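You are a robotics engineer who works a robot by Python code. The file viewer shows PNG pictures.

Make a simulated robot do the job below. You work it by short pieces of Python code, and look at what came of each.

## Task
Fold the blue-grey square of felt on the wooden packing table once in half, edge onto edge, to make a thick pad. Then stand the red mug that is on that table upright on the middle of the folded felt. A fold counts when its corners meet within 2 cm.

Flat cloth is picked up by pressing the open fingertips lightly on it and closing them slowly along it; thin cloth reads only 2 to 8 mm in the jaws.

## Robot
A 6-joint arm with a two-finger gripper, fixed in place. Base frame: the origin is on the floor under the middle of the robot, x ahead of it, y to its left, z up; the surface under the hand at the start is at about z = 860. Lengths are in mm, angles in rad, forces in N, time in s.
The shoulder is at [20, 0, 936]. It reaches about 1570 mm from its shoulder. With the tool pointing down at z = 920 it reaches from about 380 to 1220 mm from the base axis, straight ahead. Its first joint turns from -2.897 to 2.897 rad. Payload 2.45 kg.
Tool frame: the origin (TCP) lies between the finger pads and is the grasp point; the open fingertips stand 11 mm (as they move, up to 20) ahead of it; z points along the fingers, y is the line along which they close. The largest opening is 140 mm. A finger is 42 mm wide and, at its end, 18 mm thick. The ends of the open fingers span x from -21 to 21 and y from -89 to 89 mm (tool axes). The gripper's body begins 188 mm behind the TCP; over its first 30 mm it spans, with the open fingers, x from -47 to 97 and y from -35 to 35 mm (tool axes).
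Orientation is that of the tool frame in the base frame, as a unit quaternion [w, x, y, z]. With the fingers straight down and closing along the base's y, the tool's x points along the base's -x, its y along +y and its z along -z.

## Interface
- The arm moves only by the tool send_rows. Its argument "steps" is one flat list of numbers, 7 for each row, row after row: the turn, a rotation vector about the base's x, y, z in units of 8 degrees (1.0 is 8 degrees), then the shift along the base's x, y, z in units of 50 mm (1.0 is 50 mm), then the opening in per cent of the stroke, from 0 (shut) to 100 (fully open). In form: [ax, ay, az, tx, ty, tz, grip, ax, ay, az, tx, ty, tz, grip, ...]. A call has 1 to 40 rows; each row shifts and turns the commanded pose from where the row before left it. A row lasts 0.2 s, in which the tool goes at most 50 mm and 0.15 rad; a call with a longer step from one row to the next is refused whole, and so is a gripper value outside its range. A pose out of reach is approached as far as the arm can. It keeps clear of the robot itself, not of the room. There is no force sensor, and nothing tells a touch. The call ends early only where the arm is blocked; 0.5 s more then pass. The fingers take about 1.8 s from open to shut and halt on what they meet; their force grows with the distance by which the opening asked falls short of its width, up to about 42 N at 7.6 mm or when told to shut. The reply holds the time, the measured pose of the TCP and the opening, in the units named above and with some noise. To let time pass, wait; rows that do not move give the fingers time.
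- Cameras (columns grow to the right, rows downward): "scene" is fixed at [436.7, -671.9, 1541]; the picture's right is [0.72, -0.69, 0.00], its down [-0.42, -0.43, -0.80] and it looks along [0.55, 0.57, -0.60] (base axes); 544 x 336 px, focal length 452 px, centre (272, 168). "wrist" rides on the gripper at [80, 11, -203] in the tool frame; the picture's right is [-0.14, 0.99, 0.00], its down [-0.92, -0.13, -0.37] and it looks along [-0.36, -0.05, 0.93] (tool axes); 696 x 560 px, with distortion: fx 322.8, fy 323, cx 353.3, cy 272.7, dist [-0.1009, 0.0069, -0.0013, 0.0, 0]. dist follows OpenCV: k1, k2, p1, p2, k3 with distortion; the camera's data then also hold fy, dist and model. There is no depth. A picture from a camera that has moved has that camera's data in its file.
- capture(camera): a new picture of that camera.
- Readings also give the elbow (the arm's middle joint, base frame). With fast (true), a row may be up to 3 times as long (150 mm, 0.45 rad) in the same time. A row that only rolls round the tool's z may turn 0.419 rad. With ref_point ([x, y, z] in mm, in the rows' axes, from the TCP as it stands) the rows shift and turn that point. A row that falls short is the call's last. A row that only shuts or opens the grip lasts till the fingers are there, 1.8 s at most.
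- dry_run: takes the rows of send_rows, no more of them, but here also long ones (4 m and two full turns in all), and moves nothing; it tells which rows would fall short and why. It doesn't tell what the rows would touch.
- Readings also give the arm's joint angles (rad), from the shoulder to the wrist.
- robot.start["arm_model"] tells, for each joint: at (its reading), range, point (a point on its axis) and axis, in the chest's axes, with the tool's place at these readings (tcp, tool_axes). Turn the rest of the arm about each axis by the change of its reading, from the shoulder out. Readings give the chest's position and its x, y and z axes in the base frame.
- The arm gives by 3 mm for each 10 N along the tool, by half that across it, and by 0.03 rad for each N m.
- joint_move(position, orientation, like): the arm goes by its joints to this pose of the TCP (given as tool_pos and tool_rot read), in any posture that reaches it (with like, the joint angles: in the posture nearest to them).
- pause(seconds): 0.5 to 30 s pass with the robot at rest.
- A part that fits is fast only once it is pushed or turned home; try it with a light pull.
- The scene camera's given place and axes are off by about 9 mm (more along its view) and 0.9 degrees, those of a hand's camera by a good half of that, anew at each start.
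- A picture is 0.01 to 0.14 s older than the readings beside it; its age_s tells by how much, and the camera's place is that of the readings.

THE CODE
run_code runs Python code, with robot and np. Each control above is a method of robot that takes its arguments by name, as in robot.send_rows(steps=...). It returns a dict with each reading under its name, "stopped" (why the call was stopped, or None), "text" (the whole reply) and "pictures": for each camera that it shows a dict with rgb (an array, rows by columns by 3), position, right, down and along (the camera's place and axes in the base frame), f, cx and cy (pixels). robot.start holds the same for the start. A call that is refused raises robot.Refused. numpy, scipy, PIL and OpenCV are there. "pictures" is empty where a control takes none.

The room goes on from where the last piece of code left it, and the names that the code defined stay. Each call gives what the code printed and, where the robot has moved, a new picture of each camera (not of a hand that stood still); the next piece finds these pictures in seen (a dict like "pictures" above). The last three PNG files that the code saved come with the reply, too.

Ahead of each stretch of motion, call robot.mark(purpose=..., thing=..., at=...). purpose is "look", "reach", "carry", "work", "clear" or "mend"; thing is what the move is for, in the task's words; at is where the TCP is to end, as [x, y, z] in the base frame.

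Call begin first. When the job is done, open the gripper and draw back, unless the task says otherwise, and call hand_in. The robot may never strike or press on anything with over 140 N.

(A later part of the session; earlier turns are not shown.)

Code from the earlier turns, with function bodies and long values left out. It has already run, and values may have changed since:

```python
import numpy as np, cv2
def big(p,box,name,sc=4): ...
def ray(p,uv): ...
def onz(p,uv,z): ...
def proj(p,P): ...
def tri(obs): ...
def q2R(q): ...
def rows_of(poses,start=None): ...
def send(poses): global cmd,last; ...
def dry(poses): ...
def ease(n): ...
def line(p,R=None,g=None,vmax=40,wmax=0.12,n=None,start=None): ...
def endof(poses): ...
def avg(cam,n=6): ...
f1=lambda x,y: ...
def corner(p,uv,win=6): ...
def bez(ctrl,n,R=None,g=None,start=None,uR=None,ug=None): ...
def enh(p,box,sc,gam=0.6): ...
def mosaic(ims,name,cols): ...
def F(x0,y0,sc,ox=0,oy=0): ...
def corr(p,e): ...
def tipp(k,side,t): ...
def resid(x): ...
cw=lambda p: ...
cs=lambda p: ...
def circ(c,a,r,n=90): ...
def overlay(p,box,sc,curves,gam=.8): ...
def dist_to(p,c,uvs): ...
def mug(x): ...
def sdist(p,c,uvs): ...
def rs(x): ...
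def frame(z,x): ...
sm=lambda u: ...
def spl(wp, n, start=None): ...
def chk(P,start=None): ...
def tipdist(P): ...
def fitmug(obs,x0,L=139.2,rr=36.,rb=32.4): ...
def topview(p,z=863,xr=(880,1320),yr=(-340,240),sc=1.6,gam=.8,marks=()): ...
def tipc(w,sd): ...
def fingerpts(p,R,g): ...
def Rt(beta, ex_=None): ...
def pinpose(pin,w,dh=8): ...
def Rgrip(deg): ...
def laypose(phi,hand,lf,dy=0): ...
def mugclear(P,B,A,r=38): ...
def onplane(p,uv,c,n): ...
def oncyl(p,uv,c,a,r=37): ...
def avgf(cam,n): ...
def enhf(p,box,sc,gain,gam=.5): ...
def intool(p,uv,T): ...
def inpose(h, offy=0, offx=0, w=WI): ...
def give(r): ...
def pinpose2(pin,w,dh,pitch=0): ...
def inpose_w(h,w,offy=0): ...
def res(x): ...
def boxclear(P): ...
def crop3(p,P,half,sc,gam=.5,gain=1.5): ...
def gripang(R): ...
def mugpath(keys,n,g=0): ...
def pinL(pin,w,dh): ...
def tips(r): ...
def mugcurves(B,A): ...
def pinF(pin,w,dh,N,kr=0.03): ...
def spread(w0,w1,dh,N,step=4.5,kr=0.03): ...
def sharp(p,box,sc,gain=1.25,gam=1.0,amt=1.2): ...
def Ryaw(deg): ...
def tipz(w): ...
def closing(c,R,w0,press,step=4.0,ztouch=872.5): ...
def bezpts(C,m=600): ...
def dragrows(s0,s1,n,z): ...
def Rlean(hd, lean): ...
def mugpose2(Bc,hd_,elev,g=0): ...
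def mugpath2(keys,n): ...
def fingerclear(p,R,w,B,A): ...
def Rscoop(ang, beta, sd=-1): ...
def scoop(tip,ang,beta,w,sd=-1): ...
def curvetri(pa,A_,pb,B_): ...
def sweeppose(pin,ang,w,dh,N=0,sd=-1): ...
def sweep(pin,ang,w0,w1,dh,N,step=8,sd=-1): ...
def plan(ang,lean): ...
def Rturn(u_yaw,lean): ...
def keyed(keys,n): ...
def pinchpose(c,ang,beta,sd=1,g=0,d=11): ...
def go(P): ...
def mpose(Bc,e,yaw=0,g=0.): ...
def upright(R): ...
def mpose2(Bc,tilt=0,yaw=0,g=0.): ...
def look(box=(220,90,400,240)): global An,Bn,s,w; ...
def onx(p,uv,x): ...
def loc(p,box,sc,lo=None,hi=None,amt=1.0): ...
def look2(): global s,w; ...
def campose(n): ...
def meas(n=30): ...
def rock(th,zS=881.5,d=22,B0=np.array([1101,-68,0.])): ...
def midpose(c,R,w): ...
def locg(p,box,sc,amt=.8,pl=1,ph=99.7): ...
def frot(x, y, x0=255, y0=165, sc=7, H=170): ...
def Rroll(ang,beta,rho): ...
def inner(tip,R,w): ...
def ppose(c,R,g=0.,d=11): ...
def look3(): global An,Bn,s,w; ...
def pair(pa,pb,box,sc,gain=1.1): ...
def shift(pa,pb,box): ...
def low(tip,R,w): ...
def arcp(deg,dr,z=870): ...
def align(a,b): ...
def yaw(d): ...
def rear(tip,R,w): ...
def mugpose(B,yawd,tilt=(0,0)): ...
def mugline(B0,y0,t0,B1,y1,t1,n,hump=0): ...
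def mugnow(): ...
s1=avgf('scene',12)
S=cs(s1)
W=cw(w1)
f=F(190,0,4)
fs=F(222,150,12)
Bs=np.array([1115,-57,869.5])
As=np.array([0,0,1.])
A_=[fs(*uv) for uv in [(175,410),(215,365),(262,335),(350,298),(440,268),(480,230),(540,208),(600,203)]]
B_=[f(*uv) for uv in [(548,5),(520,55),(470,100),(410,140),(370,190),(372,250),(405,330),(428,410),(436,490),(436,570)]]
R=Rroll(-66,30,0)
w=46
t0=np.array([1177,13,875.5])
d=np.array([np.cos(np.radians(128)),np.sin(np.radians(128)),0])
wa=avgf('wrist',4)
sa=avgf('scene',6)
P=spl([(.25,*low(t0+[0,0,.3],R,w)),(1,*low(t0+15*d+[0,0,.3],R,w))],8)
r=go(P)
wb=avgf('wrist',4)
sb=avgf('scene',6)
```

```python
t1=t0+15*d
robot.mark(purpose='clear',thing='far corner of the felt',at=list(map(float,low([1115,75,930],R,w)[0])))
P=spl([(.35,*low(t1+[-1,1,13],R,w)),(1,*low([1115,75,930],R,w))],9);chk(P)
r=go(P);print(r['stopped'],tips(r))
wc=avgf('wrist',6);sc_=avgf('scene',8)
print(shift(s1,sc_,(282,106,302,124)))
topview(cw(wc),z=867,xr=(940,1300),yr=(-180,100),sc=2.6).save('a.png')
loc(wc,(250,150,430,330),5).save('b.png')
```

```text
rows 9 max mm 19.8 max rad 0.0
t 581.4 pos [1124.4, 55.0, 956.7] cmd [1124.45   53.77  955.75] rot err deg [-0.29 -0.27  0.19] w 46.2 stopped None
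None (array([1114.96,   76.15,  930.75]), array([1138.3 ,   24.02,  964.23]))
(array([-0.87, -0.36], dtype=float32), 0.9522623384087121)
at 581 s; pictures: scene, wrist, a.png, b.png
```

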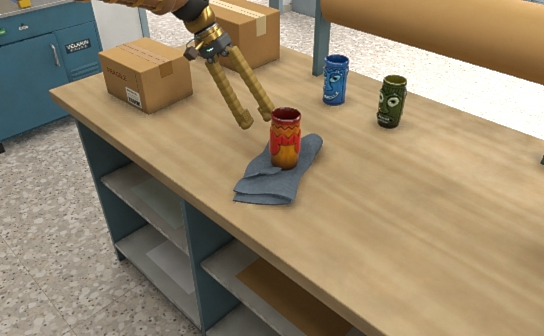

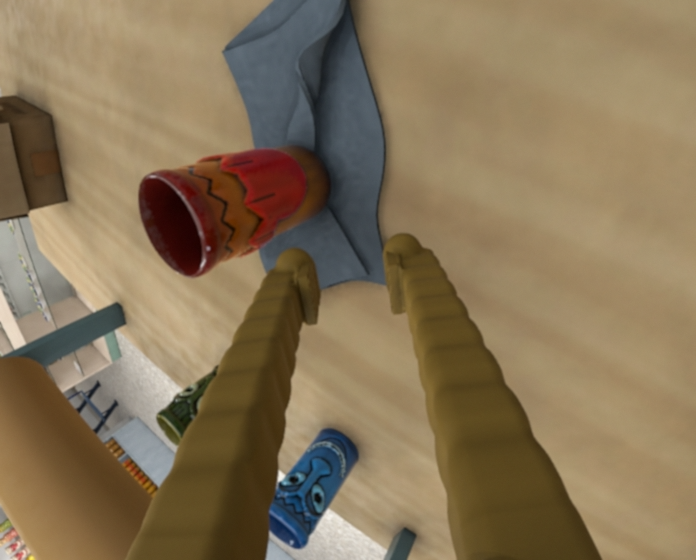

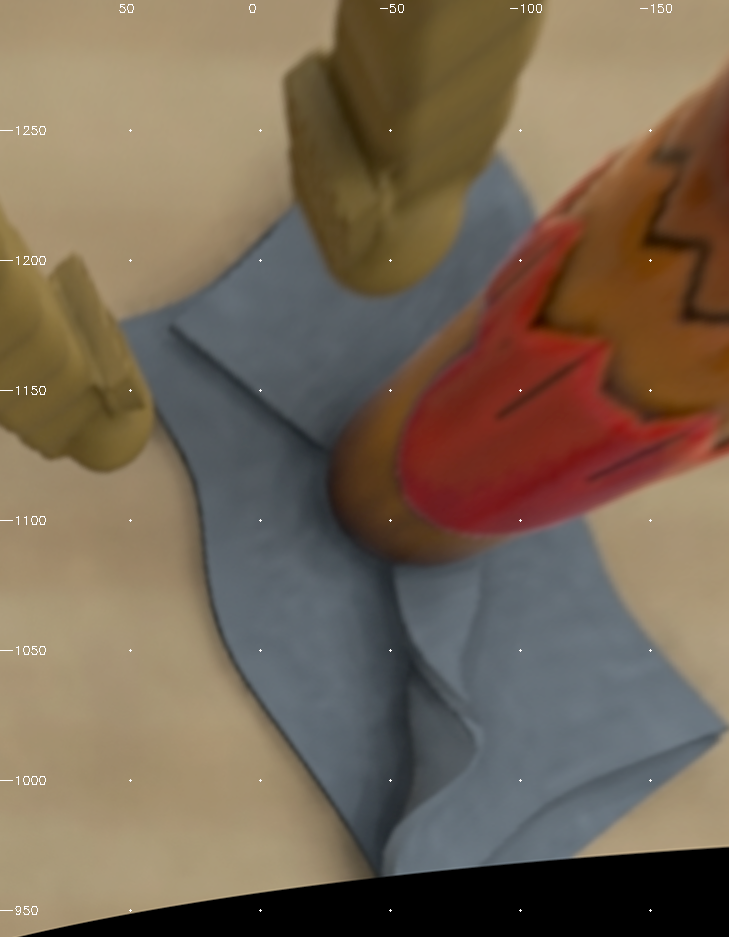

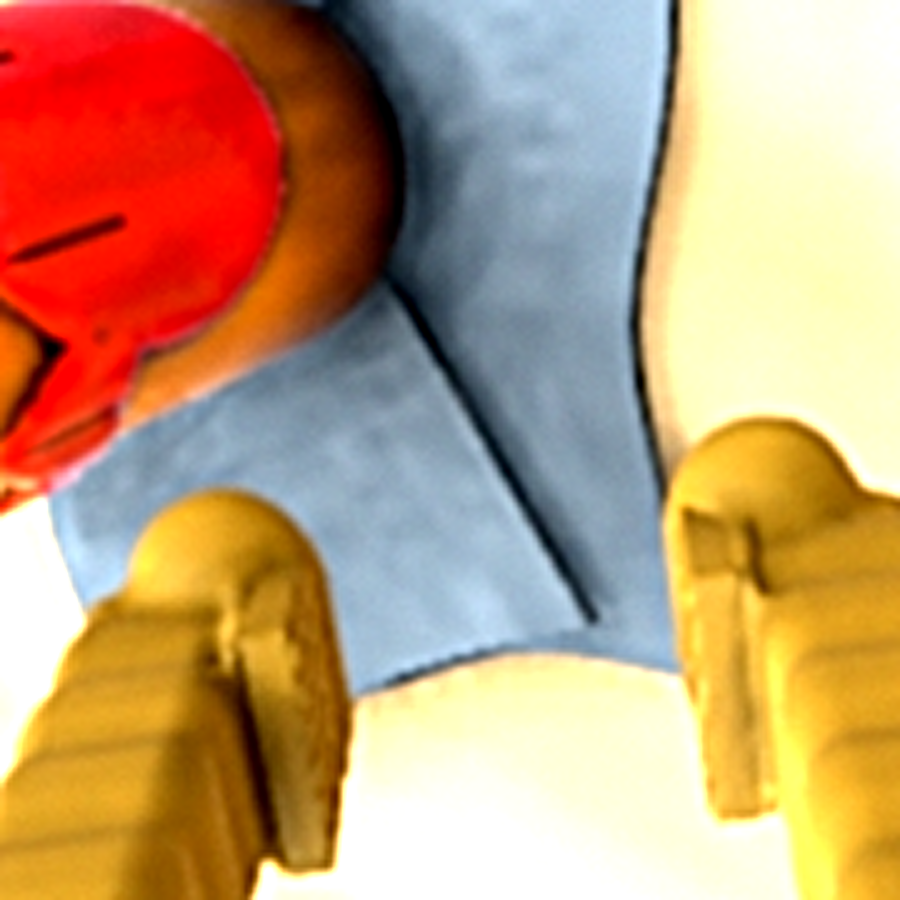

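```python
W=cw(wc);f=F(250,150,5)
for n,uv,z in [('FL',(597,622),869.5),('side',(678,673),865),('side2',(560,653),865),('lo1',(662,490),865),('lo2',(645,410),865),('lo3',(635,320),865),('lo4',(648,200),865),('top1',(392,288),869.5),('top2',(500,458),869.5)]:
    print(n,onz(W,f(*uv),z).round(1))
print(onz(cw(wb),(441,268),865))
for ang in(-40,-46,-52):
  R_=Rroll(ang,30,0)
  for t in ([1156,44,872],[1161,31,872]):
    print(ang,fingerclear(*low(t,R_,46)[:2],46,Bs,As), (low(t,R_,46)[0]+R_.apply(tipc(46,-1))).round(1))
```

```text
FL [1172.5   36.1  869.5]
side [1177.2   53.4  865. ]
side2 [1186.2   29.1  865. ]
lo1 [1143.   39.  865.]
lo2 [1129.8   31.3  865. ]
lo3 [1114.6   24.5  865. ]
lo4 [1093.4   20.6  865. ]
top1 [1126.9  -22.9  869.5]
top2 [1149.6    7.7  869.5]
[1161.75   53.47  865.  ]
-40 [(np.float64(43.1), 68), (np.float64(53.2), 11)] [1199.8    7.3  905. ]
-40 [(np.float64(36.7), 85), (np.float64(42.7), 11)] [1204.8   -5.7  905. ]
-46 [(np.float64(38.7), 52), (np.float64(54.1), 11)] [1195.7    2.9  905. ]
-46 [(np.float64(33.7), 72), (np.float64(43.6), 11)] [1200.7  -10.1  905. ]
-52 [(np.float64(33.8), 48), (np.float64(55.1), 7)] [1191.2   -1.   905. ]
-52 [(np.float64(29.6), 56), (np.float64(44.5), 11)] [1196.2  -14.   905. ]
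at 581 s; pictures: none, as the robot has not moved
```

```python
R=Rroll(-46,30,0);w=46
t0=np.array([1152,41.5,872.]);d=np.array([np.cos(np.radians(-70)),np.sin(np.radians(-70)),0])
robot.mark(purpose='work',thing='lower far corner of the felt',at=list(map(float,low(t0+14*d,R,w)[0])))
P=spl([(.65,*low(t0+[-3,4,14],R,w)),(1,*low(t0+[0,0,.6],R,w))],9);chk(P)
r=go(P);print(r['stopped'],tips(r),give(r))
wa=avgf('wrist',4)
loc(wa,(290,130,490,330),4).save('a.png')
topview(cw(wa),z=866,xr=(1040,1300),yr=(-140,100),sc=3).save('b.png')
```

```text
rows 9 max mm 15.2 max rad 0.087
t 583.5 pos [1168.1, 26.9, 898.7] cmd [1168.14   24.78  898.35] rot err deg [ 0.3  -0.12  0.08] w 46.2 stopped None
None (array([1151.93,   43.79,  872.96]), array([1191.74,    2.43,  905.93])) 1.0770996292584711
at 584 s; pictures: scene, wrist, a.png, b.png
```

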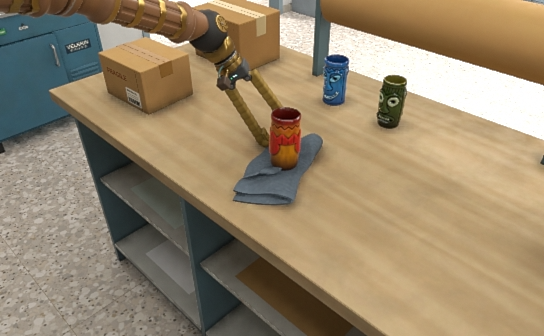

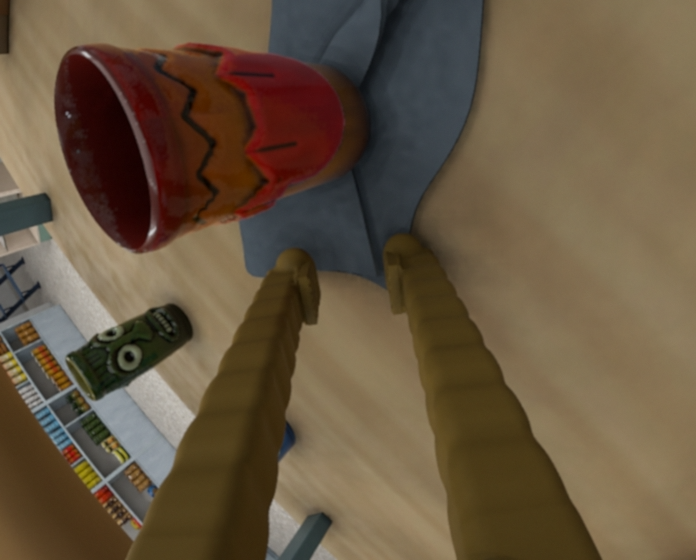

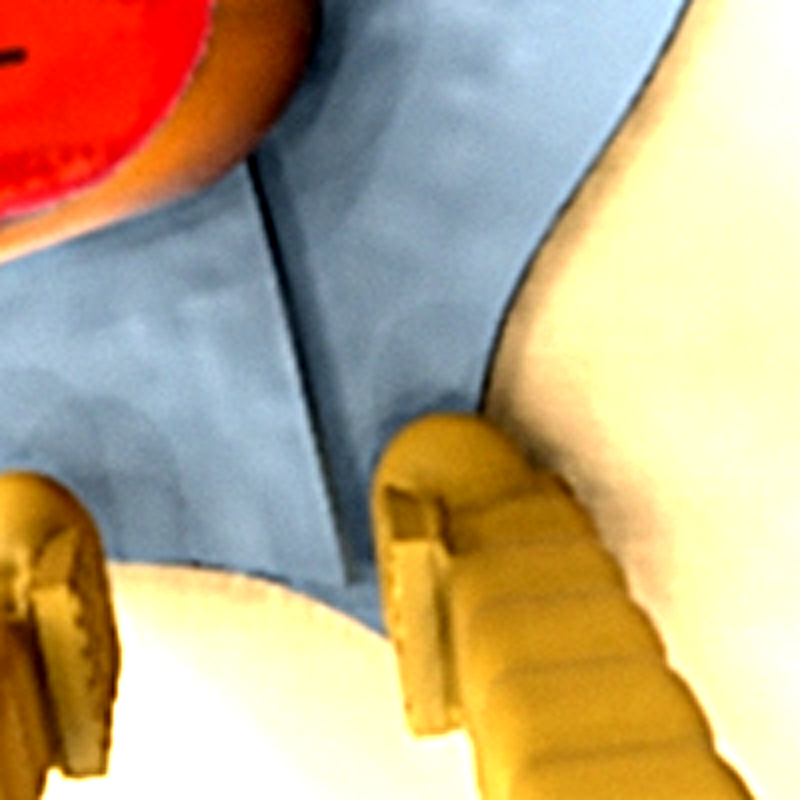

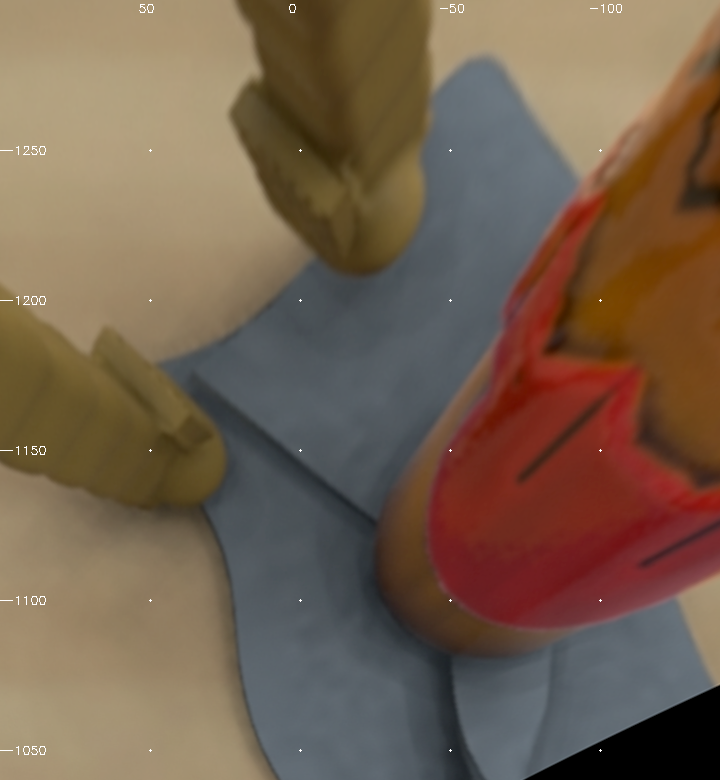

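```python
P=spl([(.25,*low(t0+[0,0,-.7],R,w)),(1,*low(t0+13*d+[0,0,-.7],R,w))],8);chk(P)
r=go(P);print(r['stopped'],tips(r),give(r))
wb=avgf('wrist',4);sb=avgf('scene',6)
print(shift(sc_,sb,(282,106,302,124)))
loc(wb,(290,130,490,330),4).save('a.png')
topview(cw(wb),z=866,xr=(1040,1300),yr=(-140,100),sc=3).save('b.png')
```

```text
rows 8 max mm 3.1 max rad 0.0
t 585.4 pos [1171.9, 15.0, 900.0] cmd [1172.59   12.57  897.05] rot err deg [ 0.4  -0.08  0.09] w 46.2 stopped None
None (array([1155.7 ,   31.93,  874.3 ]), array([1195.55,   -9.47,  907.16])) 3.6668884378877293
(array([0.01, 0.02], dtype=float32), 0.9890763406274541)
at 585 s; pictures: scene, wrist, a.png, b.png
```

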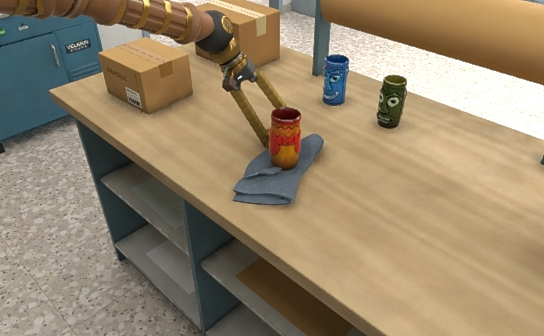

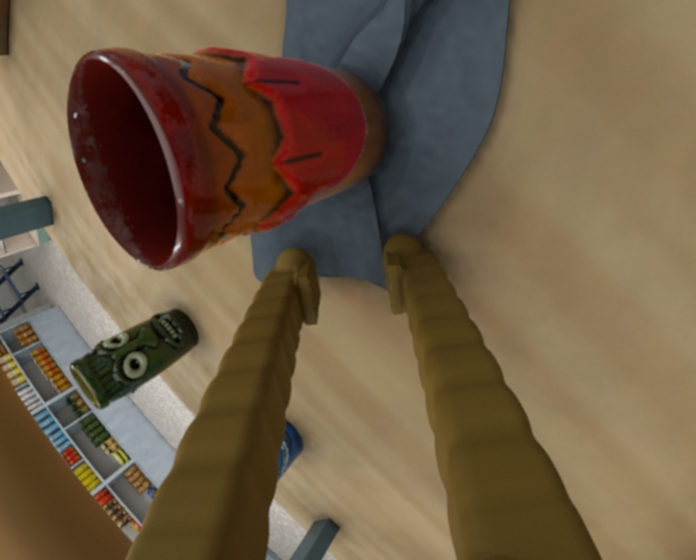

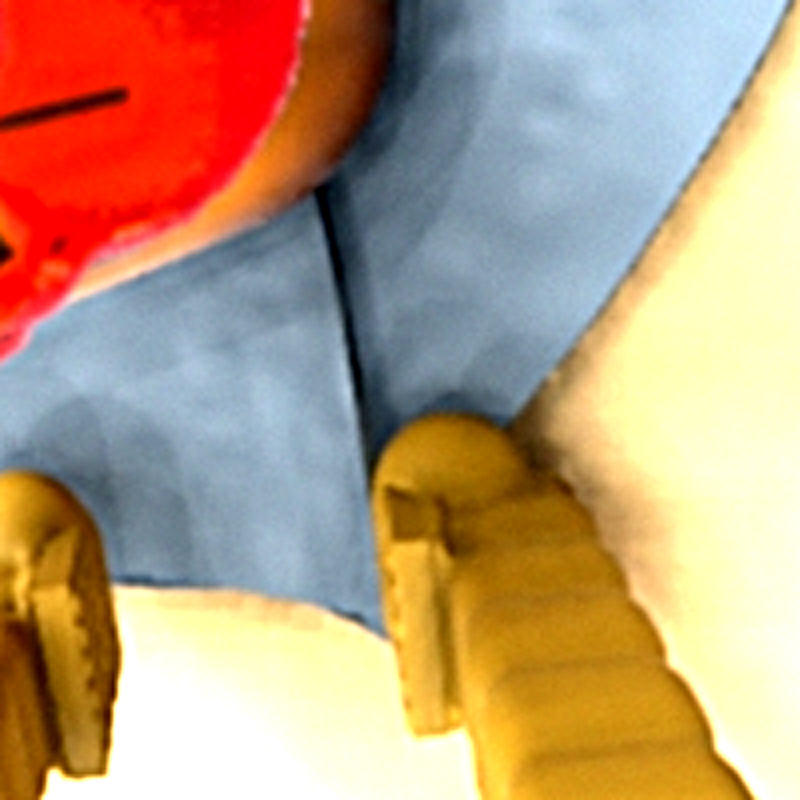

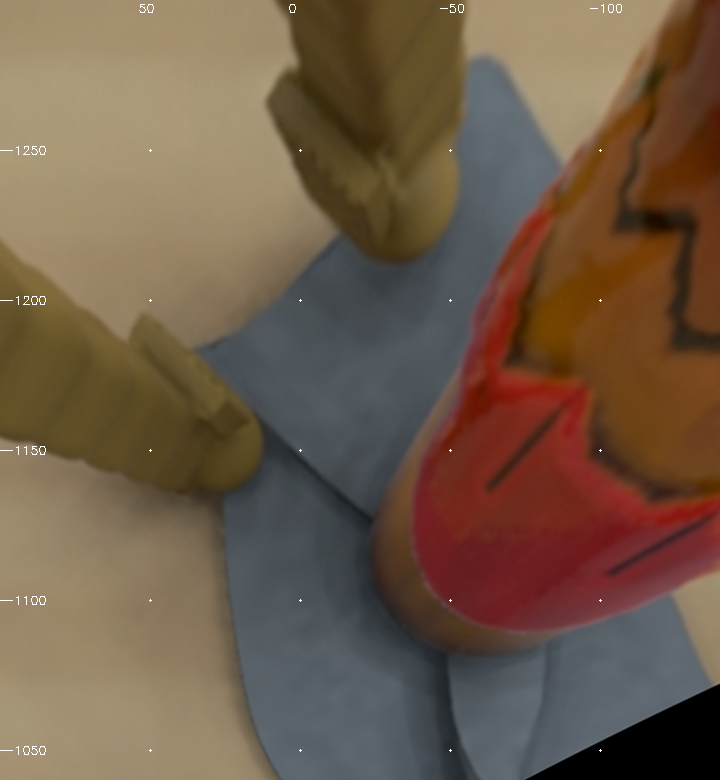

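```python
t1=t0+13*d;R2=Rroll(-62,30,0)
robot.mark(purpose='clear',thing='lower far corner of the felt',at=list(map(float,low([1105,88,930],R2,w)[0])))
P=spl([(.35,*low(t1+[-2,2,14],R,w)),(1,*low([1105,88,930],R2,w))],9);chk(P)
r=go(P);print(r['stopped'],tips(r))
wc=avgf('wrist',6);sc_=avgf('scene',8)
print(shift(sb,sc_,(282,106,302,124)))
topview(cw(wc),z=867,xr=(920,1300),yr=(-180,100),sc=2.6).save('a.png')
loc(wc,(280,200,420,340),6).save('b.png')
```

```text
rows 9 max mm 21.0 max rad 0.069
t 587.6 pos [1115.0, 67.6, 954.9] cmd [1115.91   67.48  955.75] rot err deg [ 0.14 -0.08  0.2 ] w 46.2 stopped None
None (array([1104.02,   88.22,  929.14]), array([1131.06,   37.61,  962.15]))
(array([0.01, 0.01], dtype=float32), 0.9886061105940991)
at 588 s; pictures: scene, wrist, a.png, b.png
```

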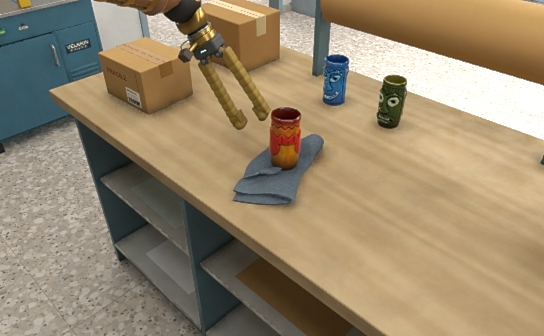

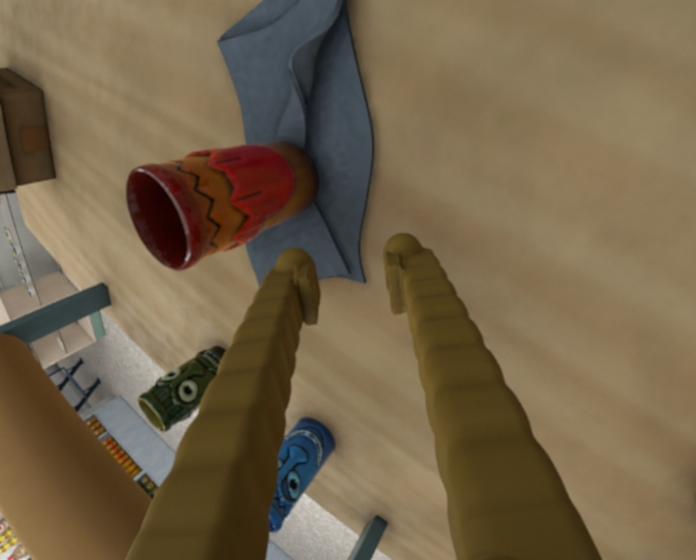

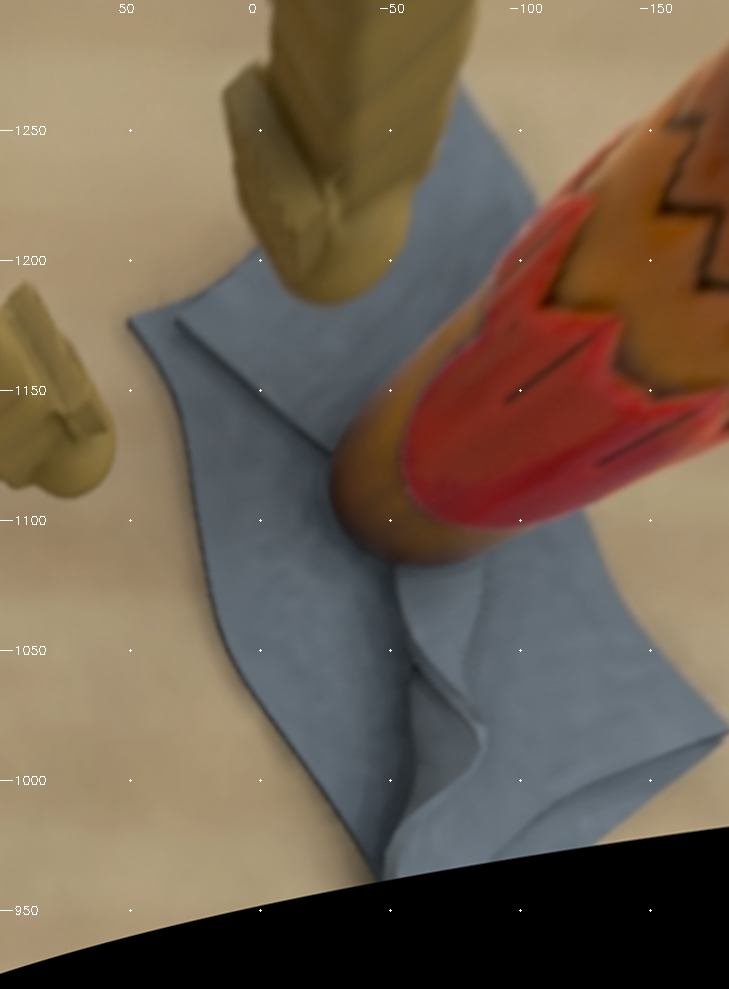

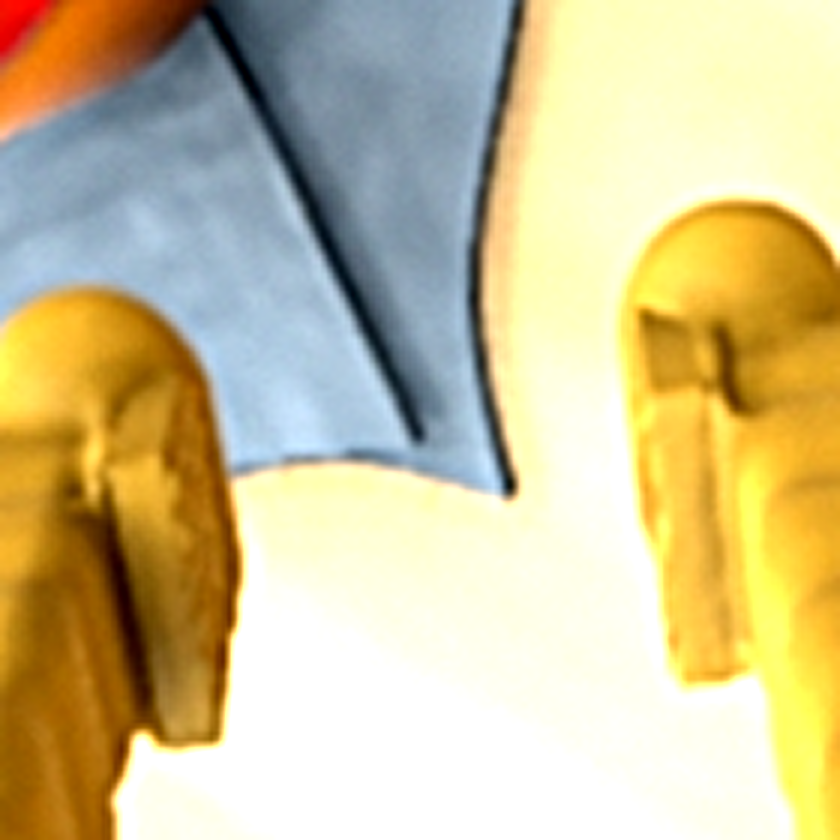

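```python
W=cw(wc);f=F(280,200,6)
print(onz(W,f(513,495),865).round(1),onz(W,f(421,440),869.5).round(1))
R=Rroll(-66,30,0);w=46
tA=np.array([975,-42,925.])
robot.mark(purpose='reach',thing='near corner of the felt',at=list(map(float,low(tA,R,w)[0])))
P=spl([(.5,*low([1015,45,934],R,w)),(1,*low(tA,R,w))],12);chk(P)
print(min(min(c[0] for c in fingerclear(p,R_,w,Bs,As)) for p,R_,g in P))
r=go(P);print(r['stopped'],tips(r))
wn=avgf('wrist',6);sn=avgf('scene',10)
topview(cw(wn),z=867,xr=(880,1160),yr=(-220,60),sc=3).save('a.png')
loc(wn,(250,100,470,300),4).save('b.png')
loc(sn,(222,150,312,212),12).save('c.png')
```

```text
[1177.9   50.7  865. ] [1174.8   33.7  869.5]
rows 12 max mm 22.7 max rad 0.017
33.4
t 590.3 pos [984.9, -63.7, 949.2] cmd [984.45 -63.23 950.75] rot err deg [ 0.04 -0.23  0.56] w 46.2 stopped None
None (array([975.3 , -42.47, 923.38]), array([999.01, -94.63, 956.54]))
at 590 s; pictures: scene, wrist, a.png, b.png, c.png
```

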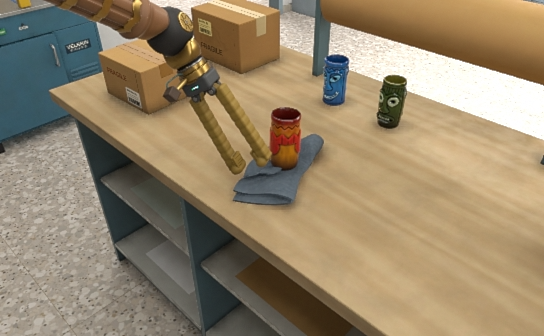

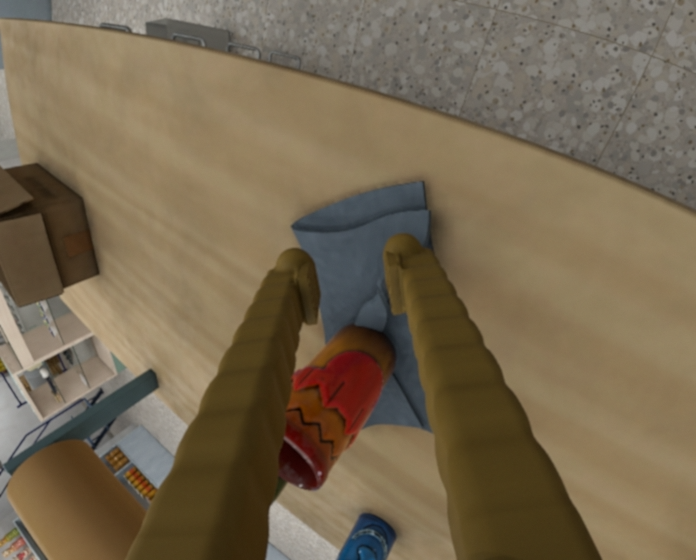

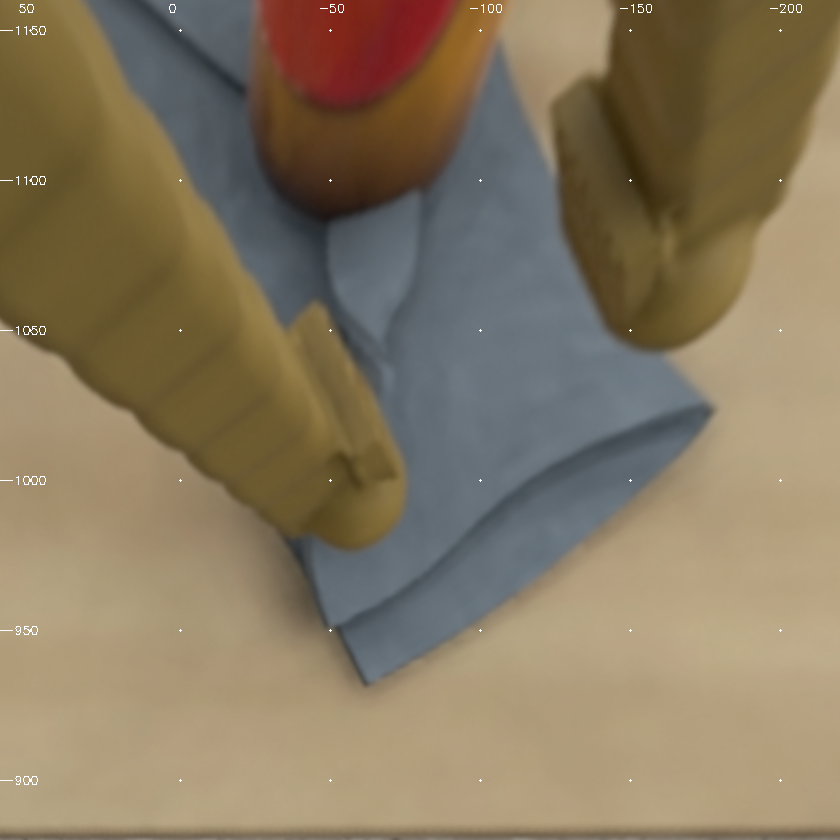

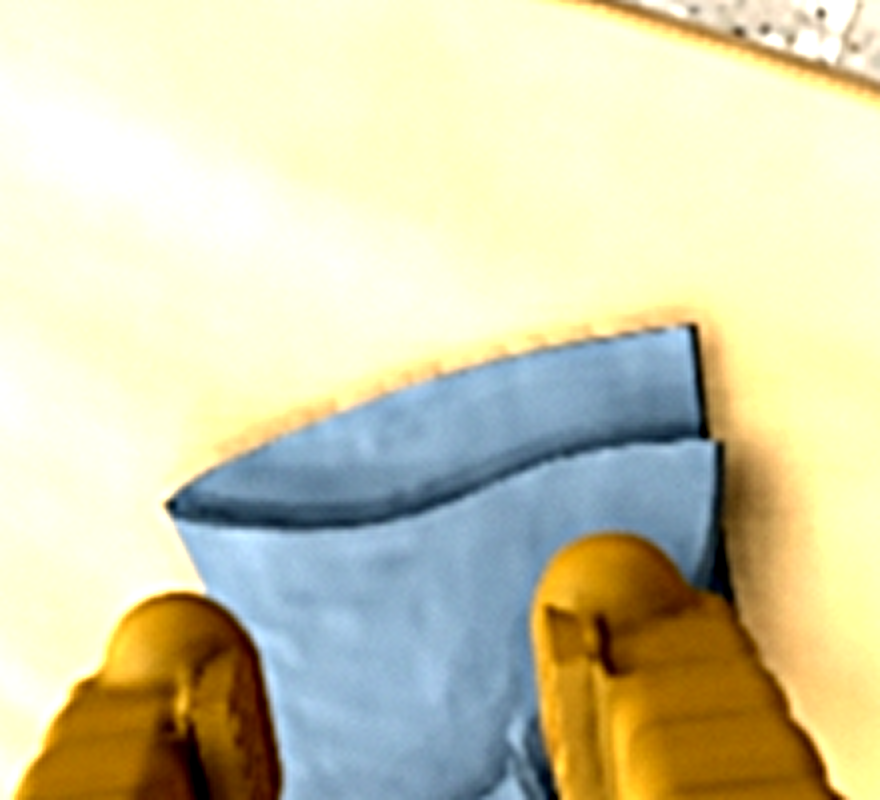

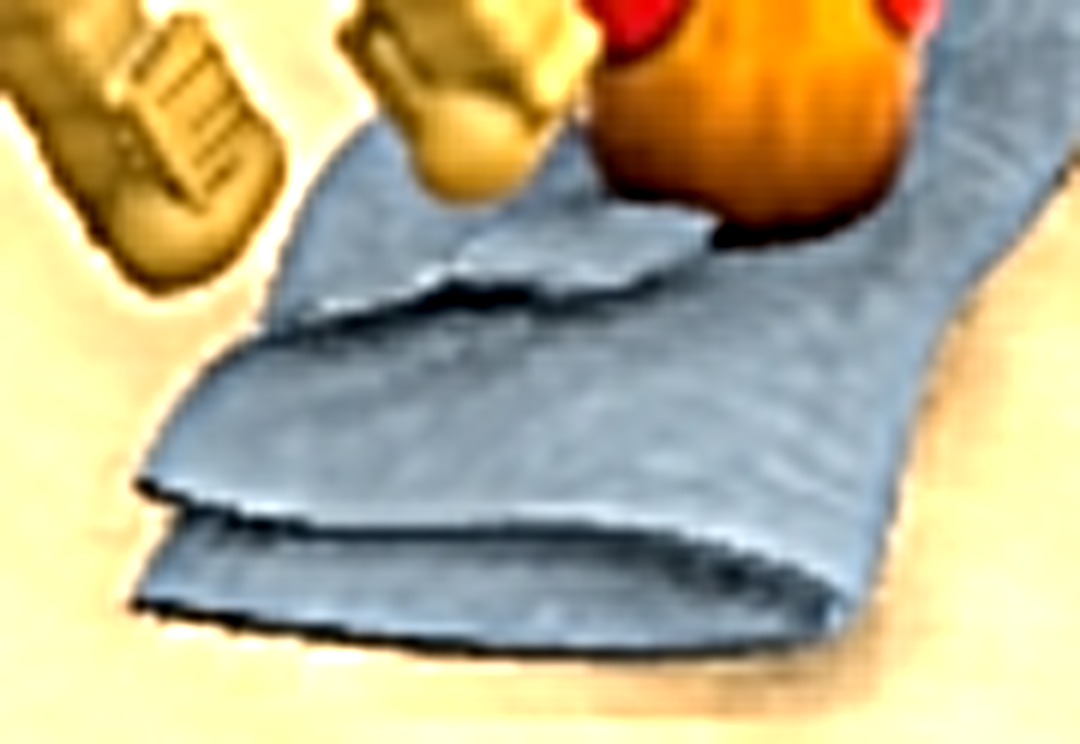

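```python
W=cw(wn);S=cs(sn);f=F(250,100,4)
NR,e=tri([(W,f(696,324)),(S,fs(130,603))]);print(NR.round(1),e)
NL,e=tri([(W,f(722,441)),(S,fs(135,483))]);print(NL.round(1),e,(NL-NR).round(1),np.linalg.norm(NL-NR))
print(tri([(W,f(166,505)),(S,fs(850,612))]))
print(W['position'])
curvetri(S,[fs(*uv) for uv in [(200,503),(300,522),(420,522),(560,513),(680,528),(780,565)]],W,[f(*uv) for uv in [(722,441),(660,441),(570,455),(480,490),(400,518),(300,530),(220,526),(170,510)]])
curvetri(S,[fs(*uv) for uv in [(200,615),(350,635),(500,650),(650,655),(780,643)]],W,[f(*uv) for uv in [(696,324),(600,335),(500,358),(400,388),(300,428),(220,465),(166,505)]])
```

```text
[932.6 -62.7 863.6] [np.float64(0.5317821815846421), np.float64(0.531782181584398)]
[948.4 -47.3 875.1] [np.float64(0.5667339678715004), np.float64(0.5667339678715679)] [15.8 15.4 11.5] 24.886966665841033
(array([1018.1 , -171.83,  874.68]), [np.float64(0.1934112342459999), np.float64(0.1934112342465139)])
[ 868.04    1.22 1112.63]
[954.  -60.5 874.7] 0.0 1.1
[964.9 -76.8 872.9] 0.1 2.1
[980.6 -94.2 873.8] 0.1 3.1
[ 996.5 -116.1  879.1] 0.1 4.4
[1007.1 -137.7  881.6] 0.1 5.4
[1014.3 -157.1  879.6] 0.0 6.4
[939.  -76.4 865.3] 0.0 0.8
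[ 954.7 -101.7  865.9] 0.2 2.1
[ 971.9 -124.6  865.3] 0.1 3.2
[ 990.2 -146.3  865.7] 0.0 4.1
[1007.1 -164.   868.8] 0.1 5.1
at 590 s; pictures: none, as the robot has not moved
```

```python
t0=np.array([966,-56,877.5]);d=np.array([np.cos(np.radians(218)),np.sin(np.radians(218)),0])
robot.mark(purpose='work',thing='near corner of the felt',at=list(map(float,low(t0+20*d,R,w)[0])))
P=spl([(.55,*low(t0+[2,2,12],R,w)),(1,*low(t0+[0,0,1],R,w))],7);chk(P)
r=go(P);print(r['stopped'],tips(r),give(r))
wa=avgf('wrist',4);sa=avgf('scene',8)
topview(cw(wa),z=867,xr=(880,1160),yr=(-220,60),sc=3).save('a.png')
pair(sn,sa,(222,140,312,212),7).save('c.png')
```

```text
rows 7 max mm 13.1 max rad 0.0
t 592.2 pos [976.5, -76.8, 903.8] cmd [975.45 -77.23 904.25] rot err deg [-0.07 -0.25  0.56] w 46.2 stopped None
None (array([966.92, -55.61, 877.94]), array([ 990.6 , -107.72,  911.2 ])) -0.40878040473329136
at 592 s; pictures: scene, wrist, a.png, c.png
```

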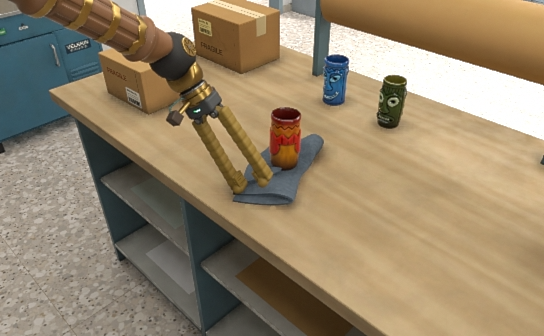

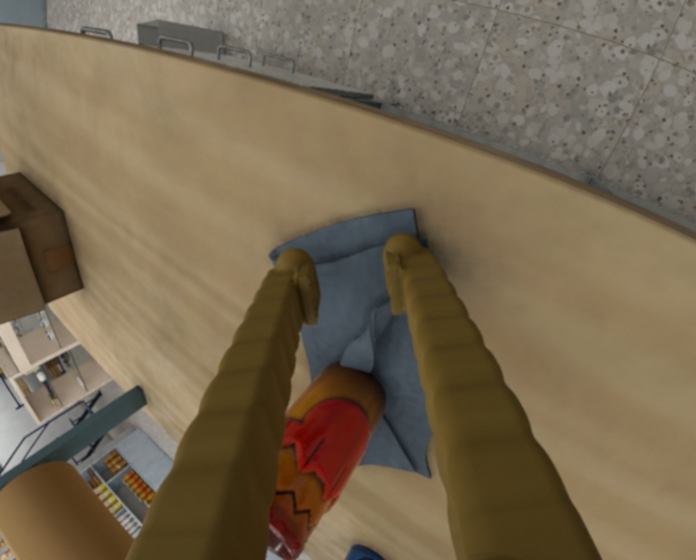

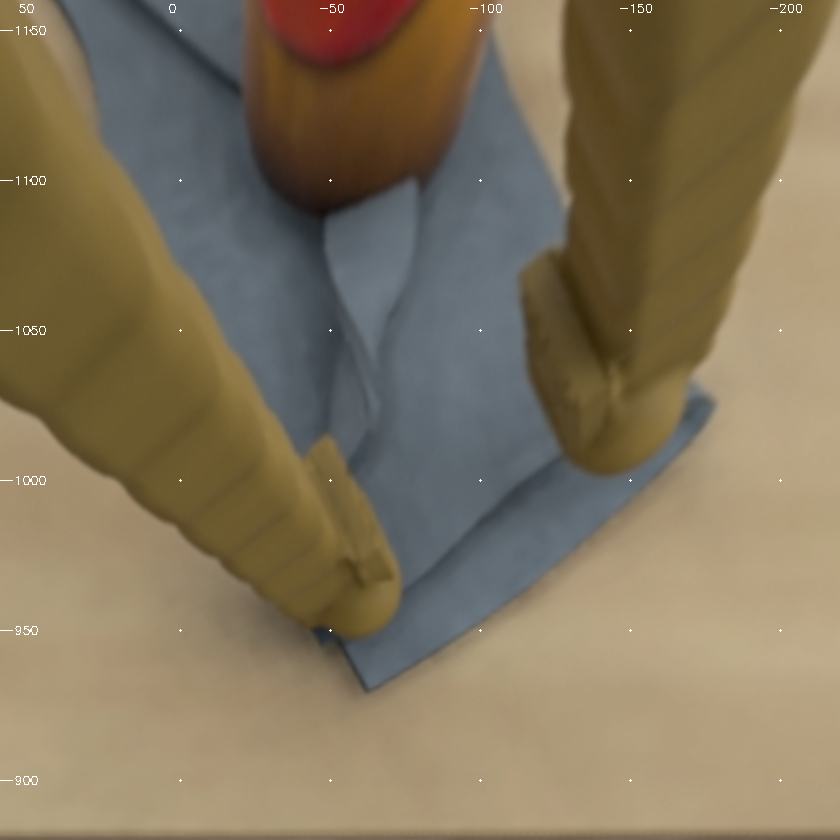

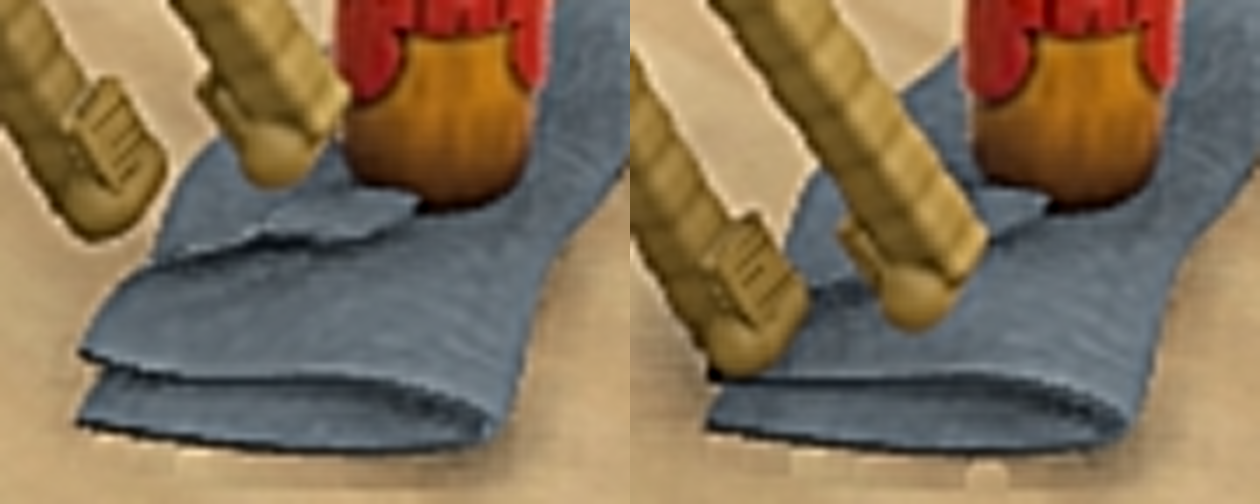

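```python
P=spl([(.3,*low(t0+[0,0,0.2],R,w)),(1,*low(t0+10*d+[0,0,.2],R,w))],6);chk(P)
r=go(P);print(r['stopped'],tips(r),give(r))
wb=avgf('wrist',4);sb=avgf('scene',8)
print(shift(sn,sb,(282,106,302,124)))
topview(cw(wb),z=867,xr=(880,1160),yr=(-220,60),sc=3).save('a.png')
pair(sa,sb,(222,140,312,212),7).save('c.png')
```

```text
rows 6 max mm 3.4 max rad 0.0
t 593.6 pos [968.3, -83.0, 903.9] cmd [967.57 -83.38 903.45] rot err deg [ 0.04 -0.23  0.56] w 46.2 stopped None
None (array([958.7 , -61.77, 878.08]), array([ 982.41, -113.93,  911.24])) 0.4158812545898334
(array([0.01, 0.01], dtype=float32), 0.9996768474644441)
at 594 s; pictures: scene, wrist, a.png, c.png
```

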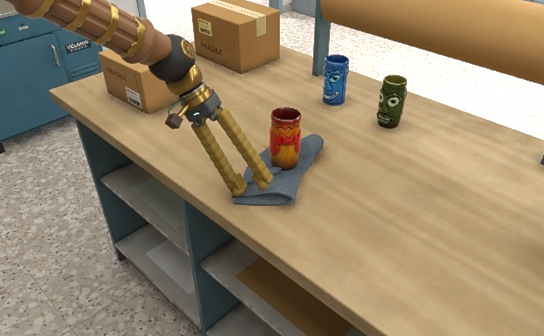

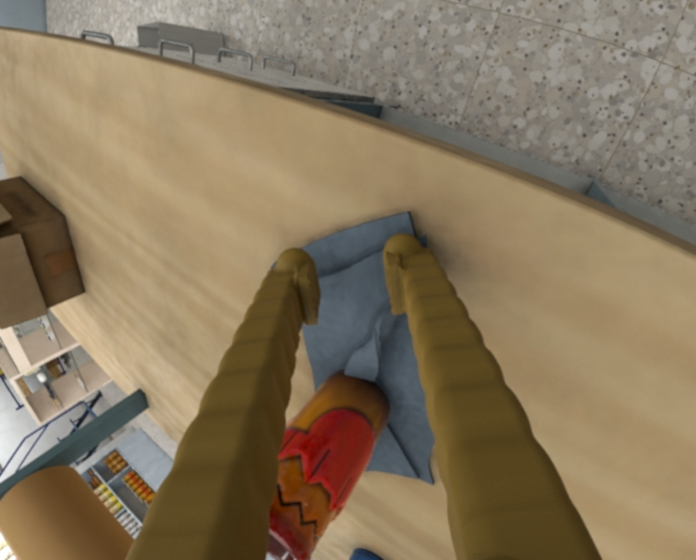

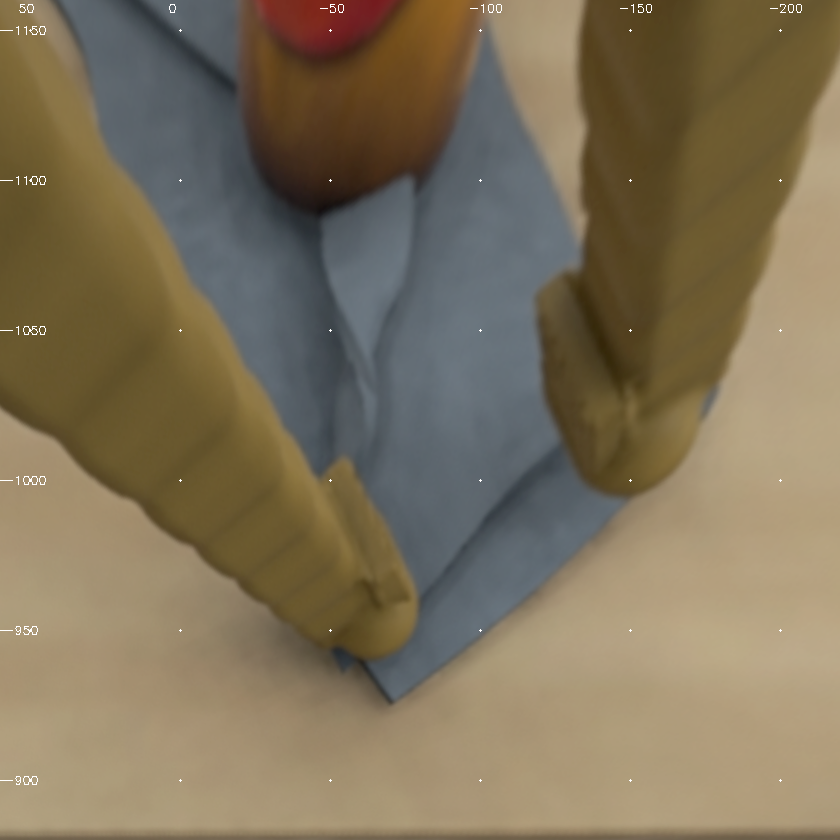

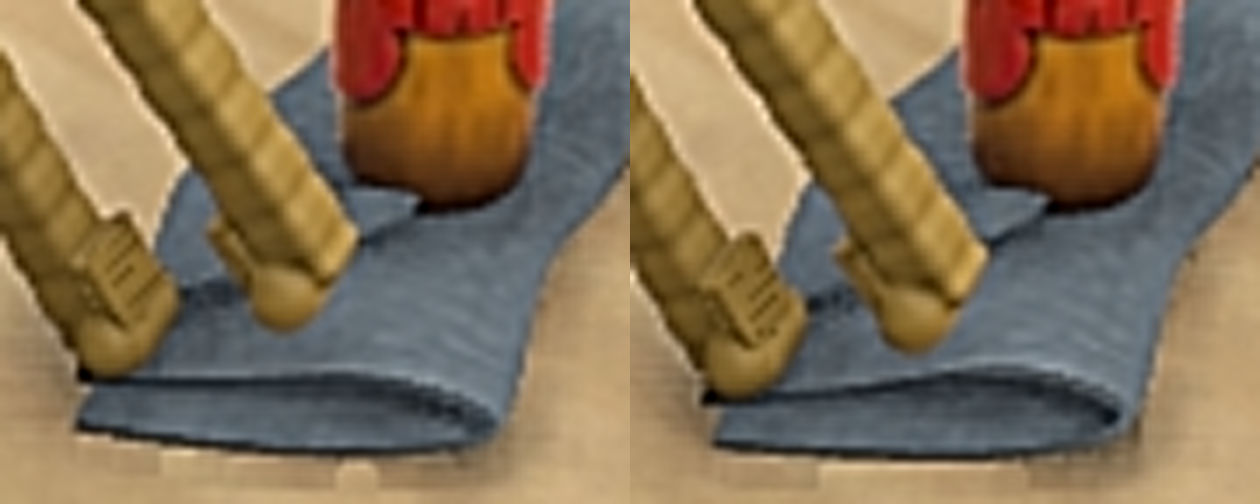

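```python
t1=t0+10*d+[0,0,.2];d2=np.array([np.cos(np.radians(195)),np.sin(np.radians(195)),0])
P=spl([(1,*low(t1+10*d2,R,w))],5);chk(P)
r=go(P);print(r['stopped'],tips(r),give(r))
wb2=avgf('wrist',4);sb2=avgf('scene',8)
print(shift(sn,sb2,(282,106,302,124)))
topview(cw(wb2),z=867,xr=(880,1160),yr=(-220,60),sc=3).save('a.png')
pair(sb,sb2,(222,140,312,212),7).save('c.png')
```

```text
rows 5 max mm 3.0 max rad 0.0
t 594.8 pos [958.4, -83.7, 903.1] cmd [957.91 -85.97 903.45] rot err deg [-0.07 -0.25  0.56] w 45.6 stopped None
None (array([948.93, -62.76, 877.37]), array([ 972.4 , -114.39,  910.33])) 0.6344940794114577
(array([-0.01,  0.02], dtype=float32), 0.9992083295170511)
at 595 s; pictures: scene, wrist, a.png, c.png
```

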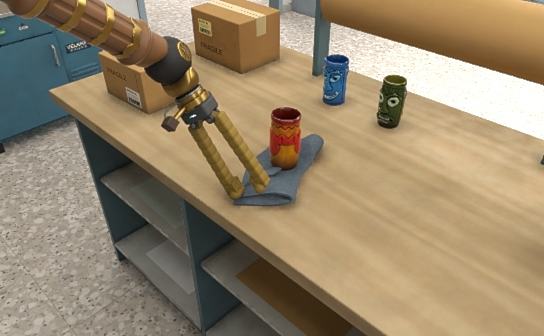

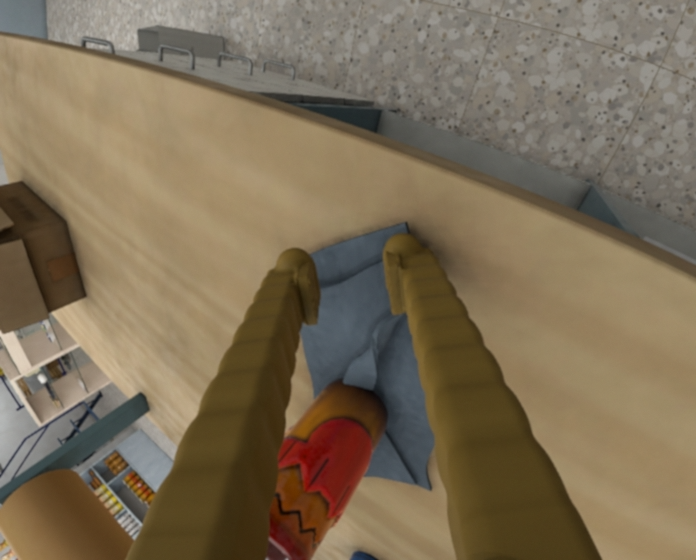

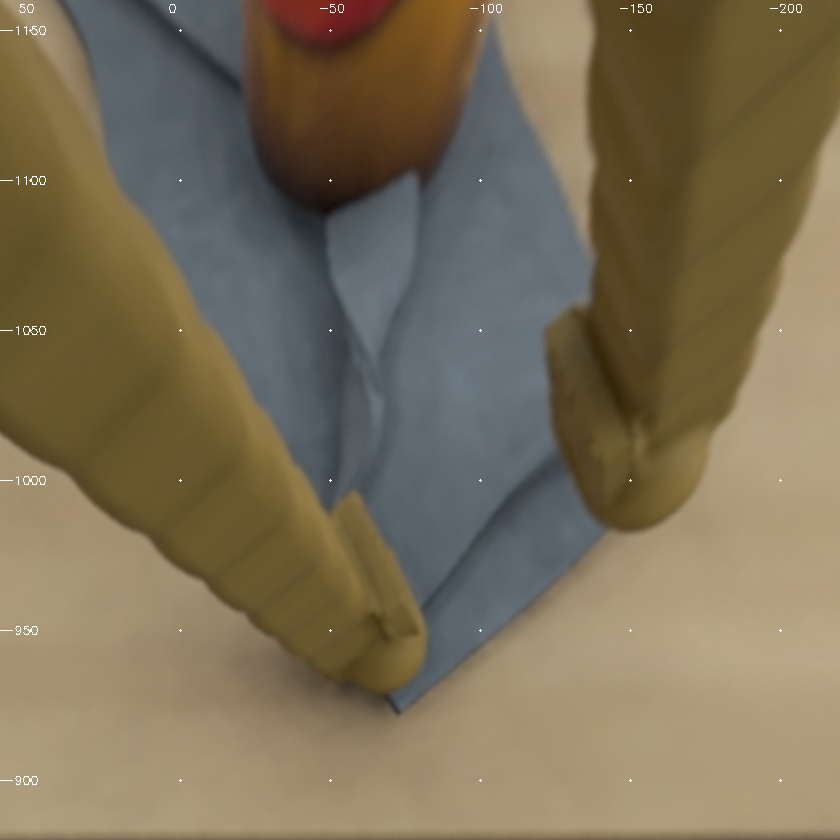

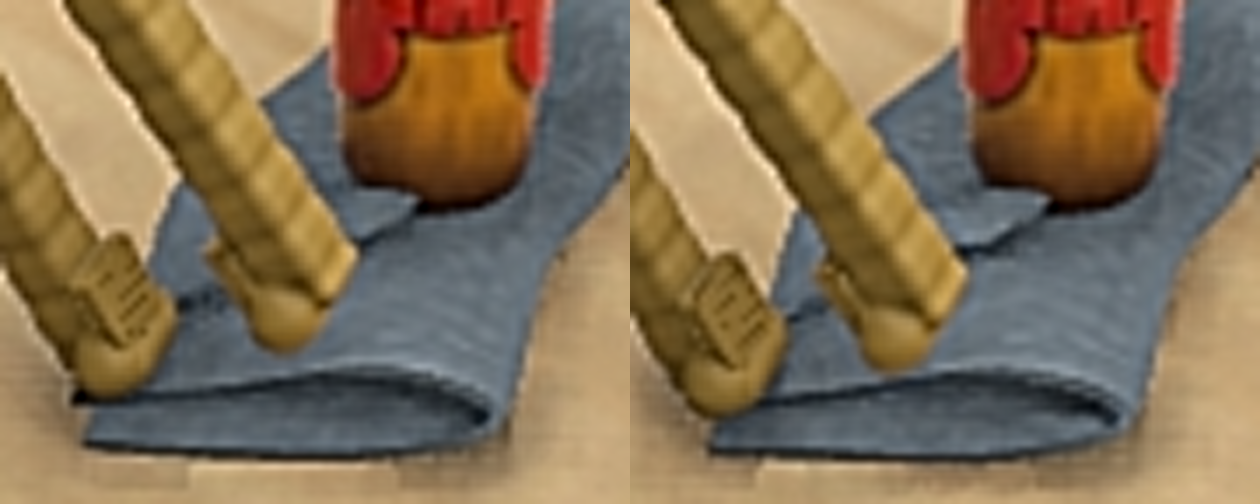

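```python
t2=t1+10*d2
robot.mark(purpose='clear',thing='near corner of the felt',at=list(map(float,low([972,-48,915],R,w)[0])))
P=spl([(.5,*low(t2+[0,0,14],R,w)),(1,*low([972,-48,915],R,w))],8);chk(P)
r=go(P);print(r['stopped'],tips(r))
wn2=avgf('wrist',6);sn2=avgf('scene',10)
topview(cw(wn2),z=867,xr=(880,1160),yr=(-220,60),sc=3).save('a.png')
loc(wn2,(250,100,470,300),4).save('b.png')
loc(sn2,(222,150,312,212),12).save('c.png')
```

```text
rows 8 max mm 12.6 max rad 0.0
t 596.7 pos [981.1, -67.7, 940.8] cmd [981.45 -69.23 940.75] rot err deg [-0.19 -0.22  0.31] w 45.9 stopped None
None (array([971.65, -46.65, 914.97]), array([995.02, -98.55, 948.17]))
at 597 s; pictures: scene, wrist, a.png, b.png, c.png
```

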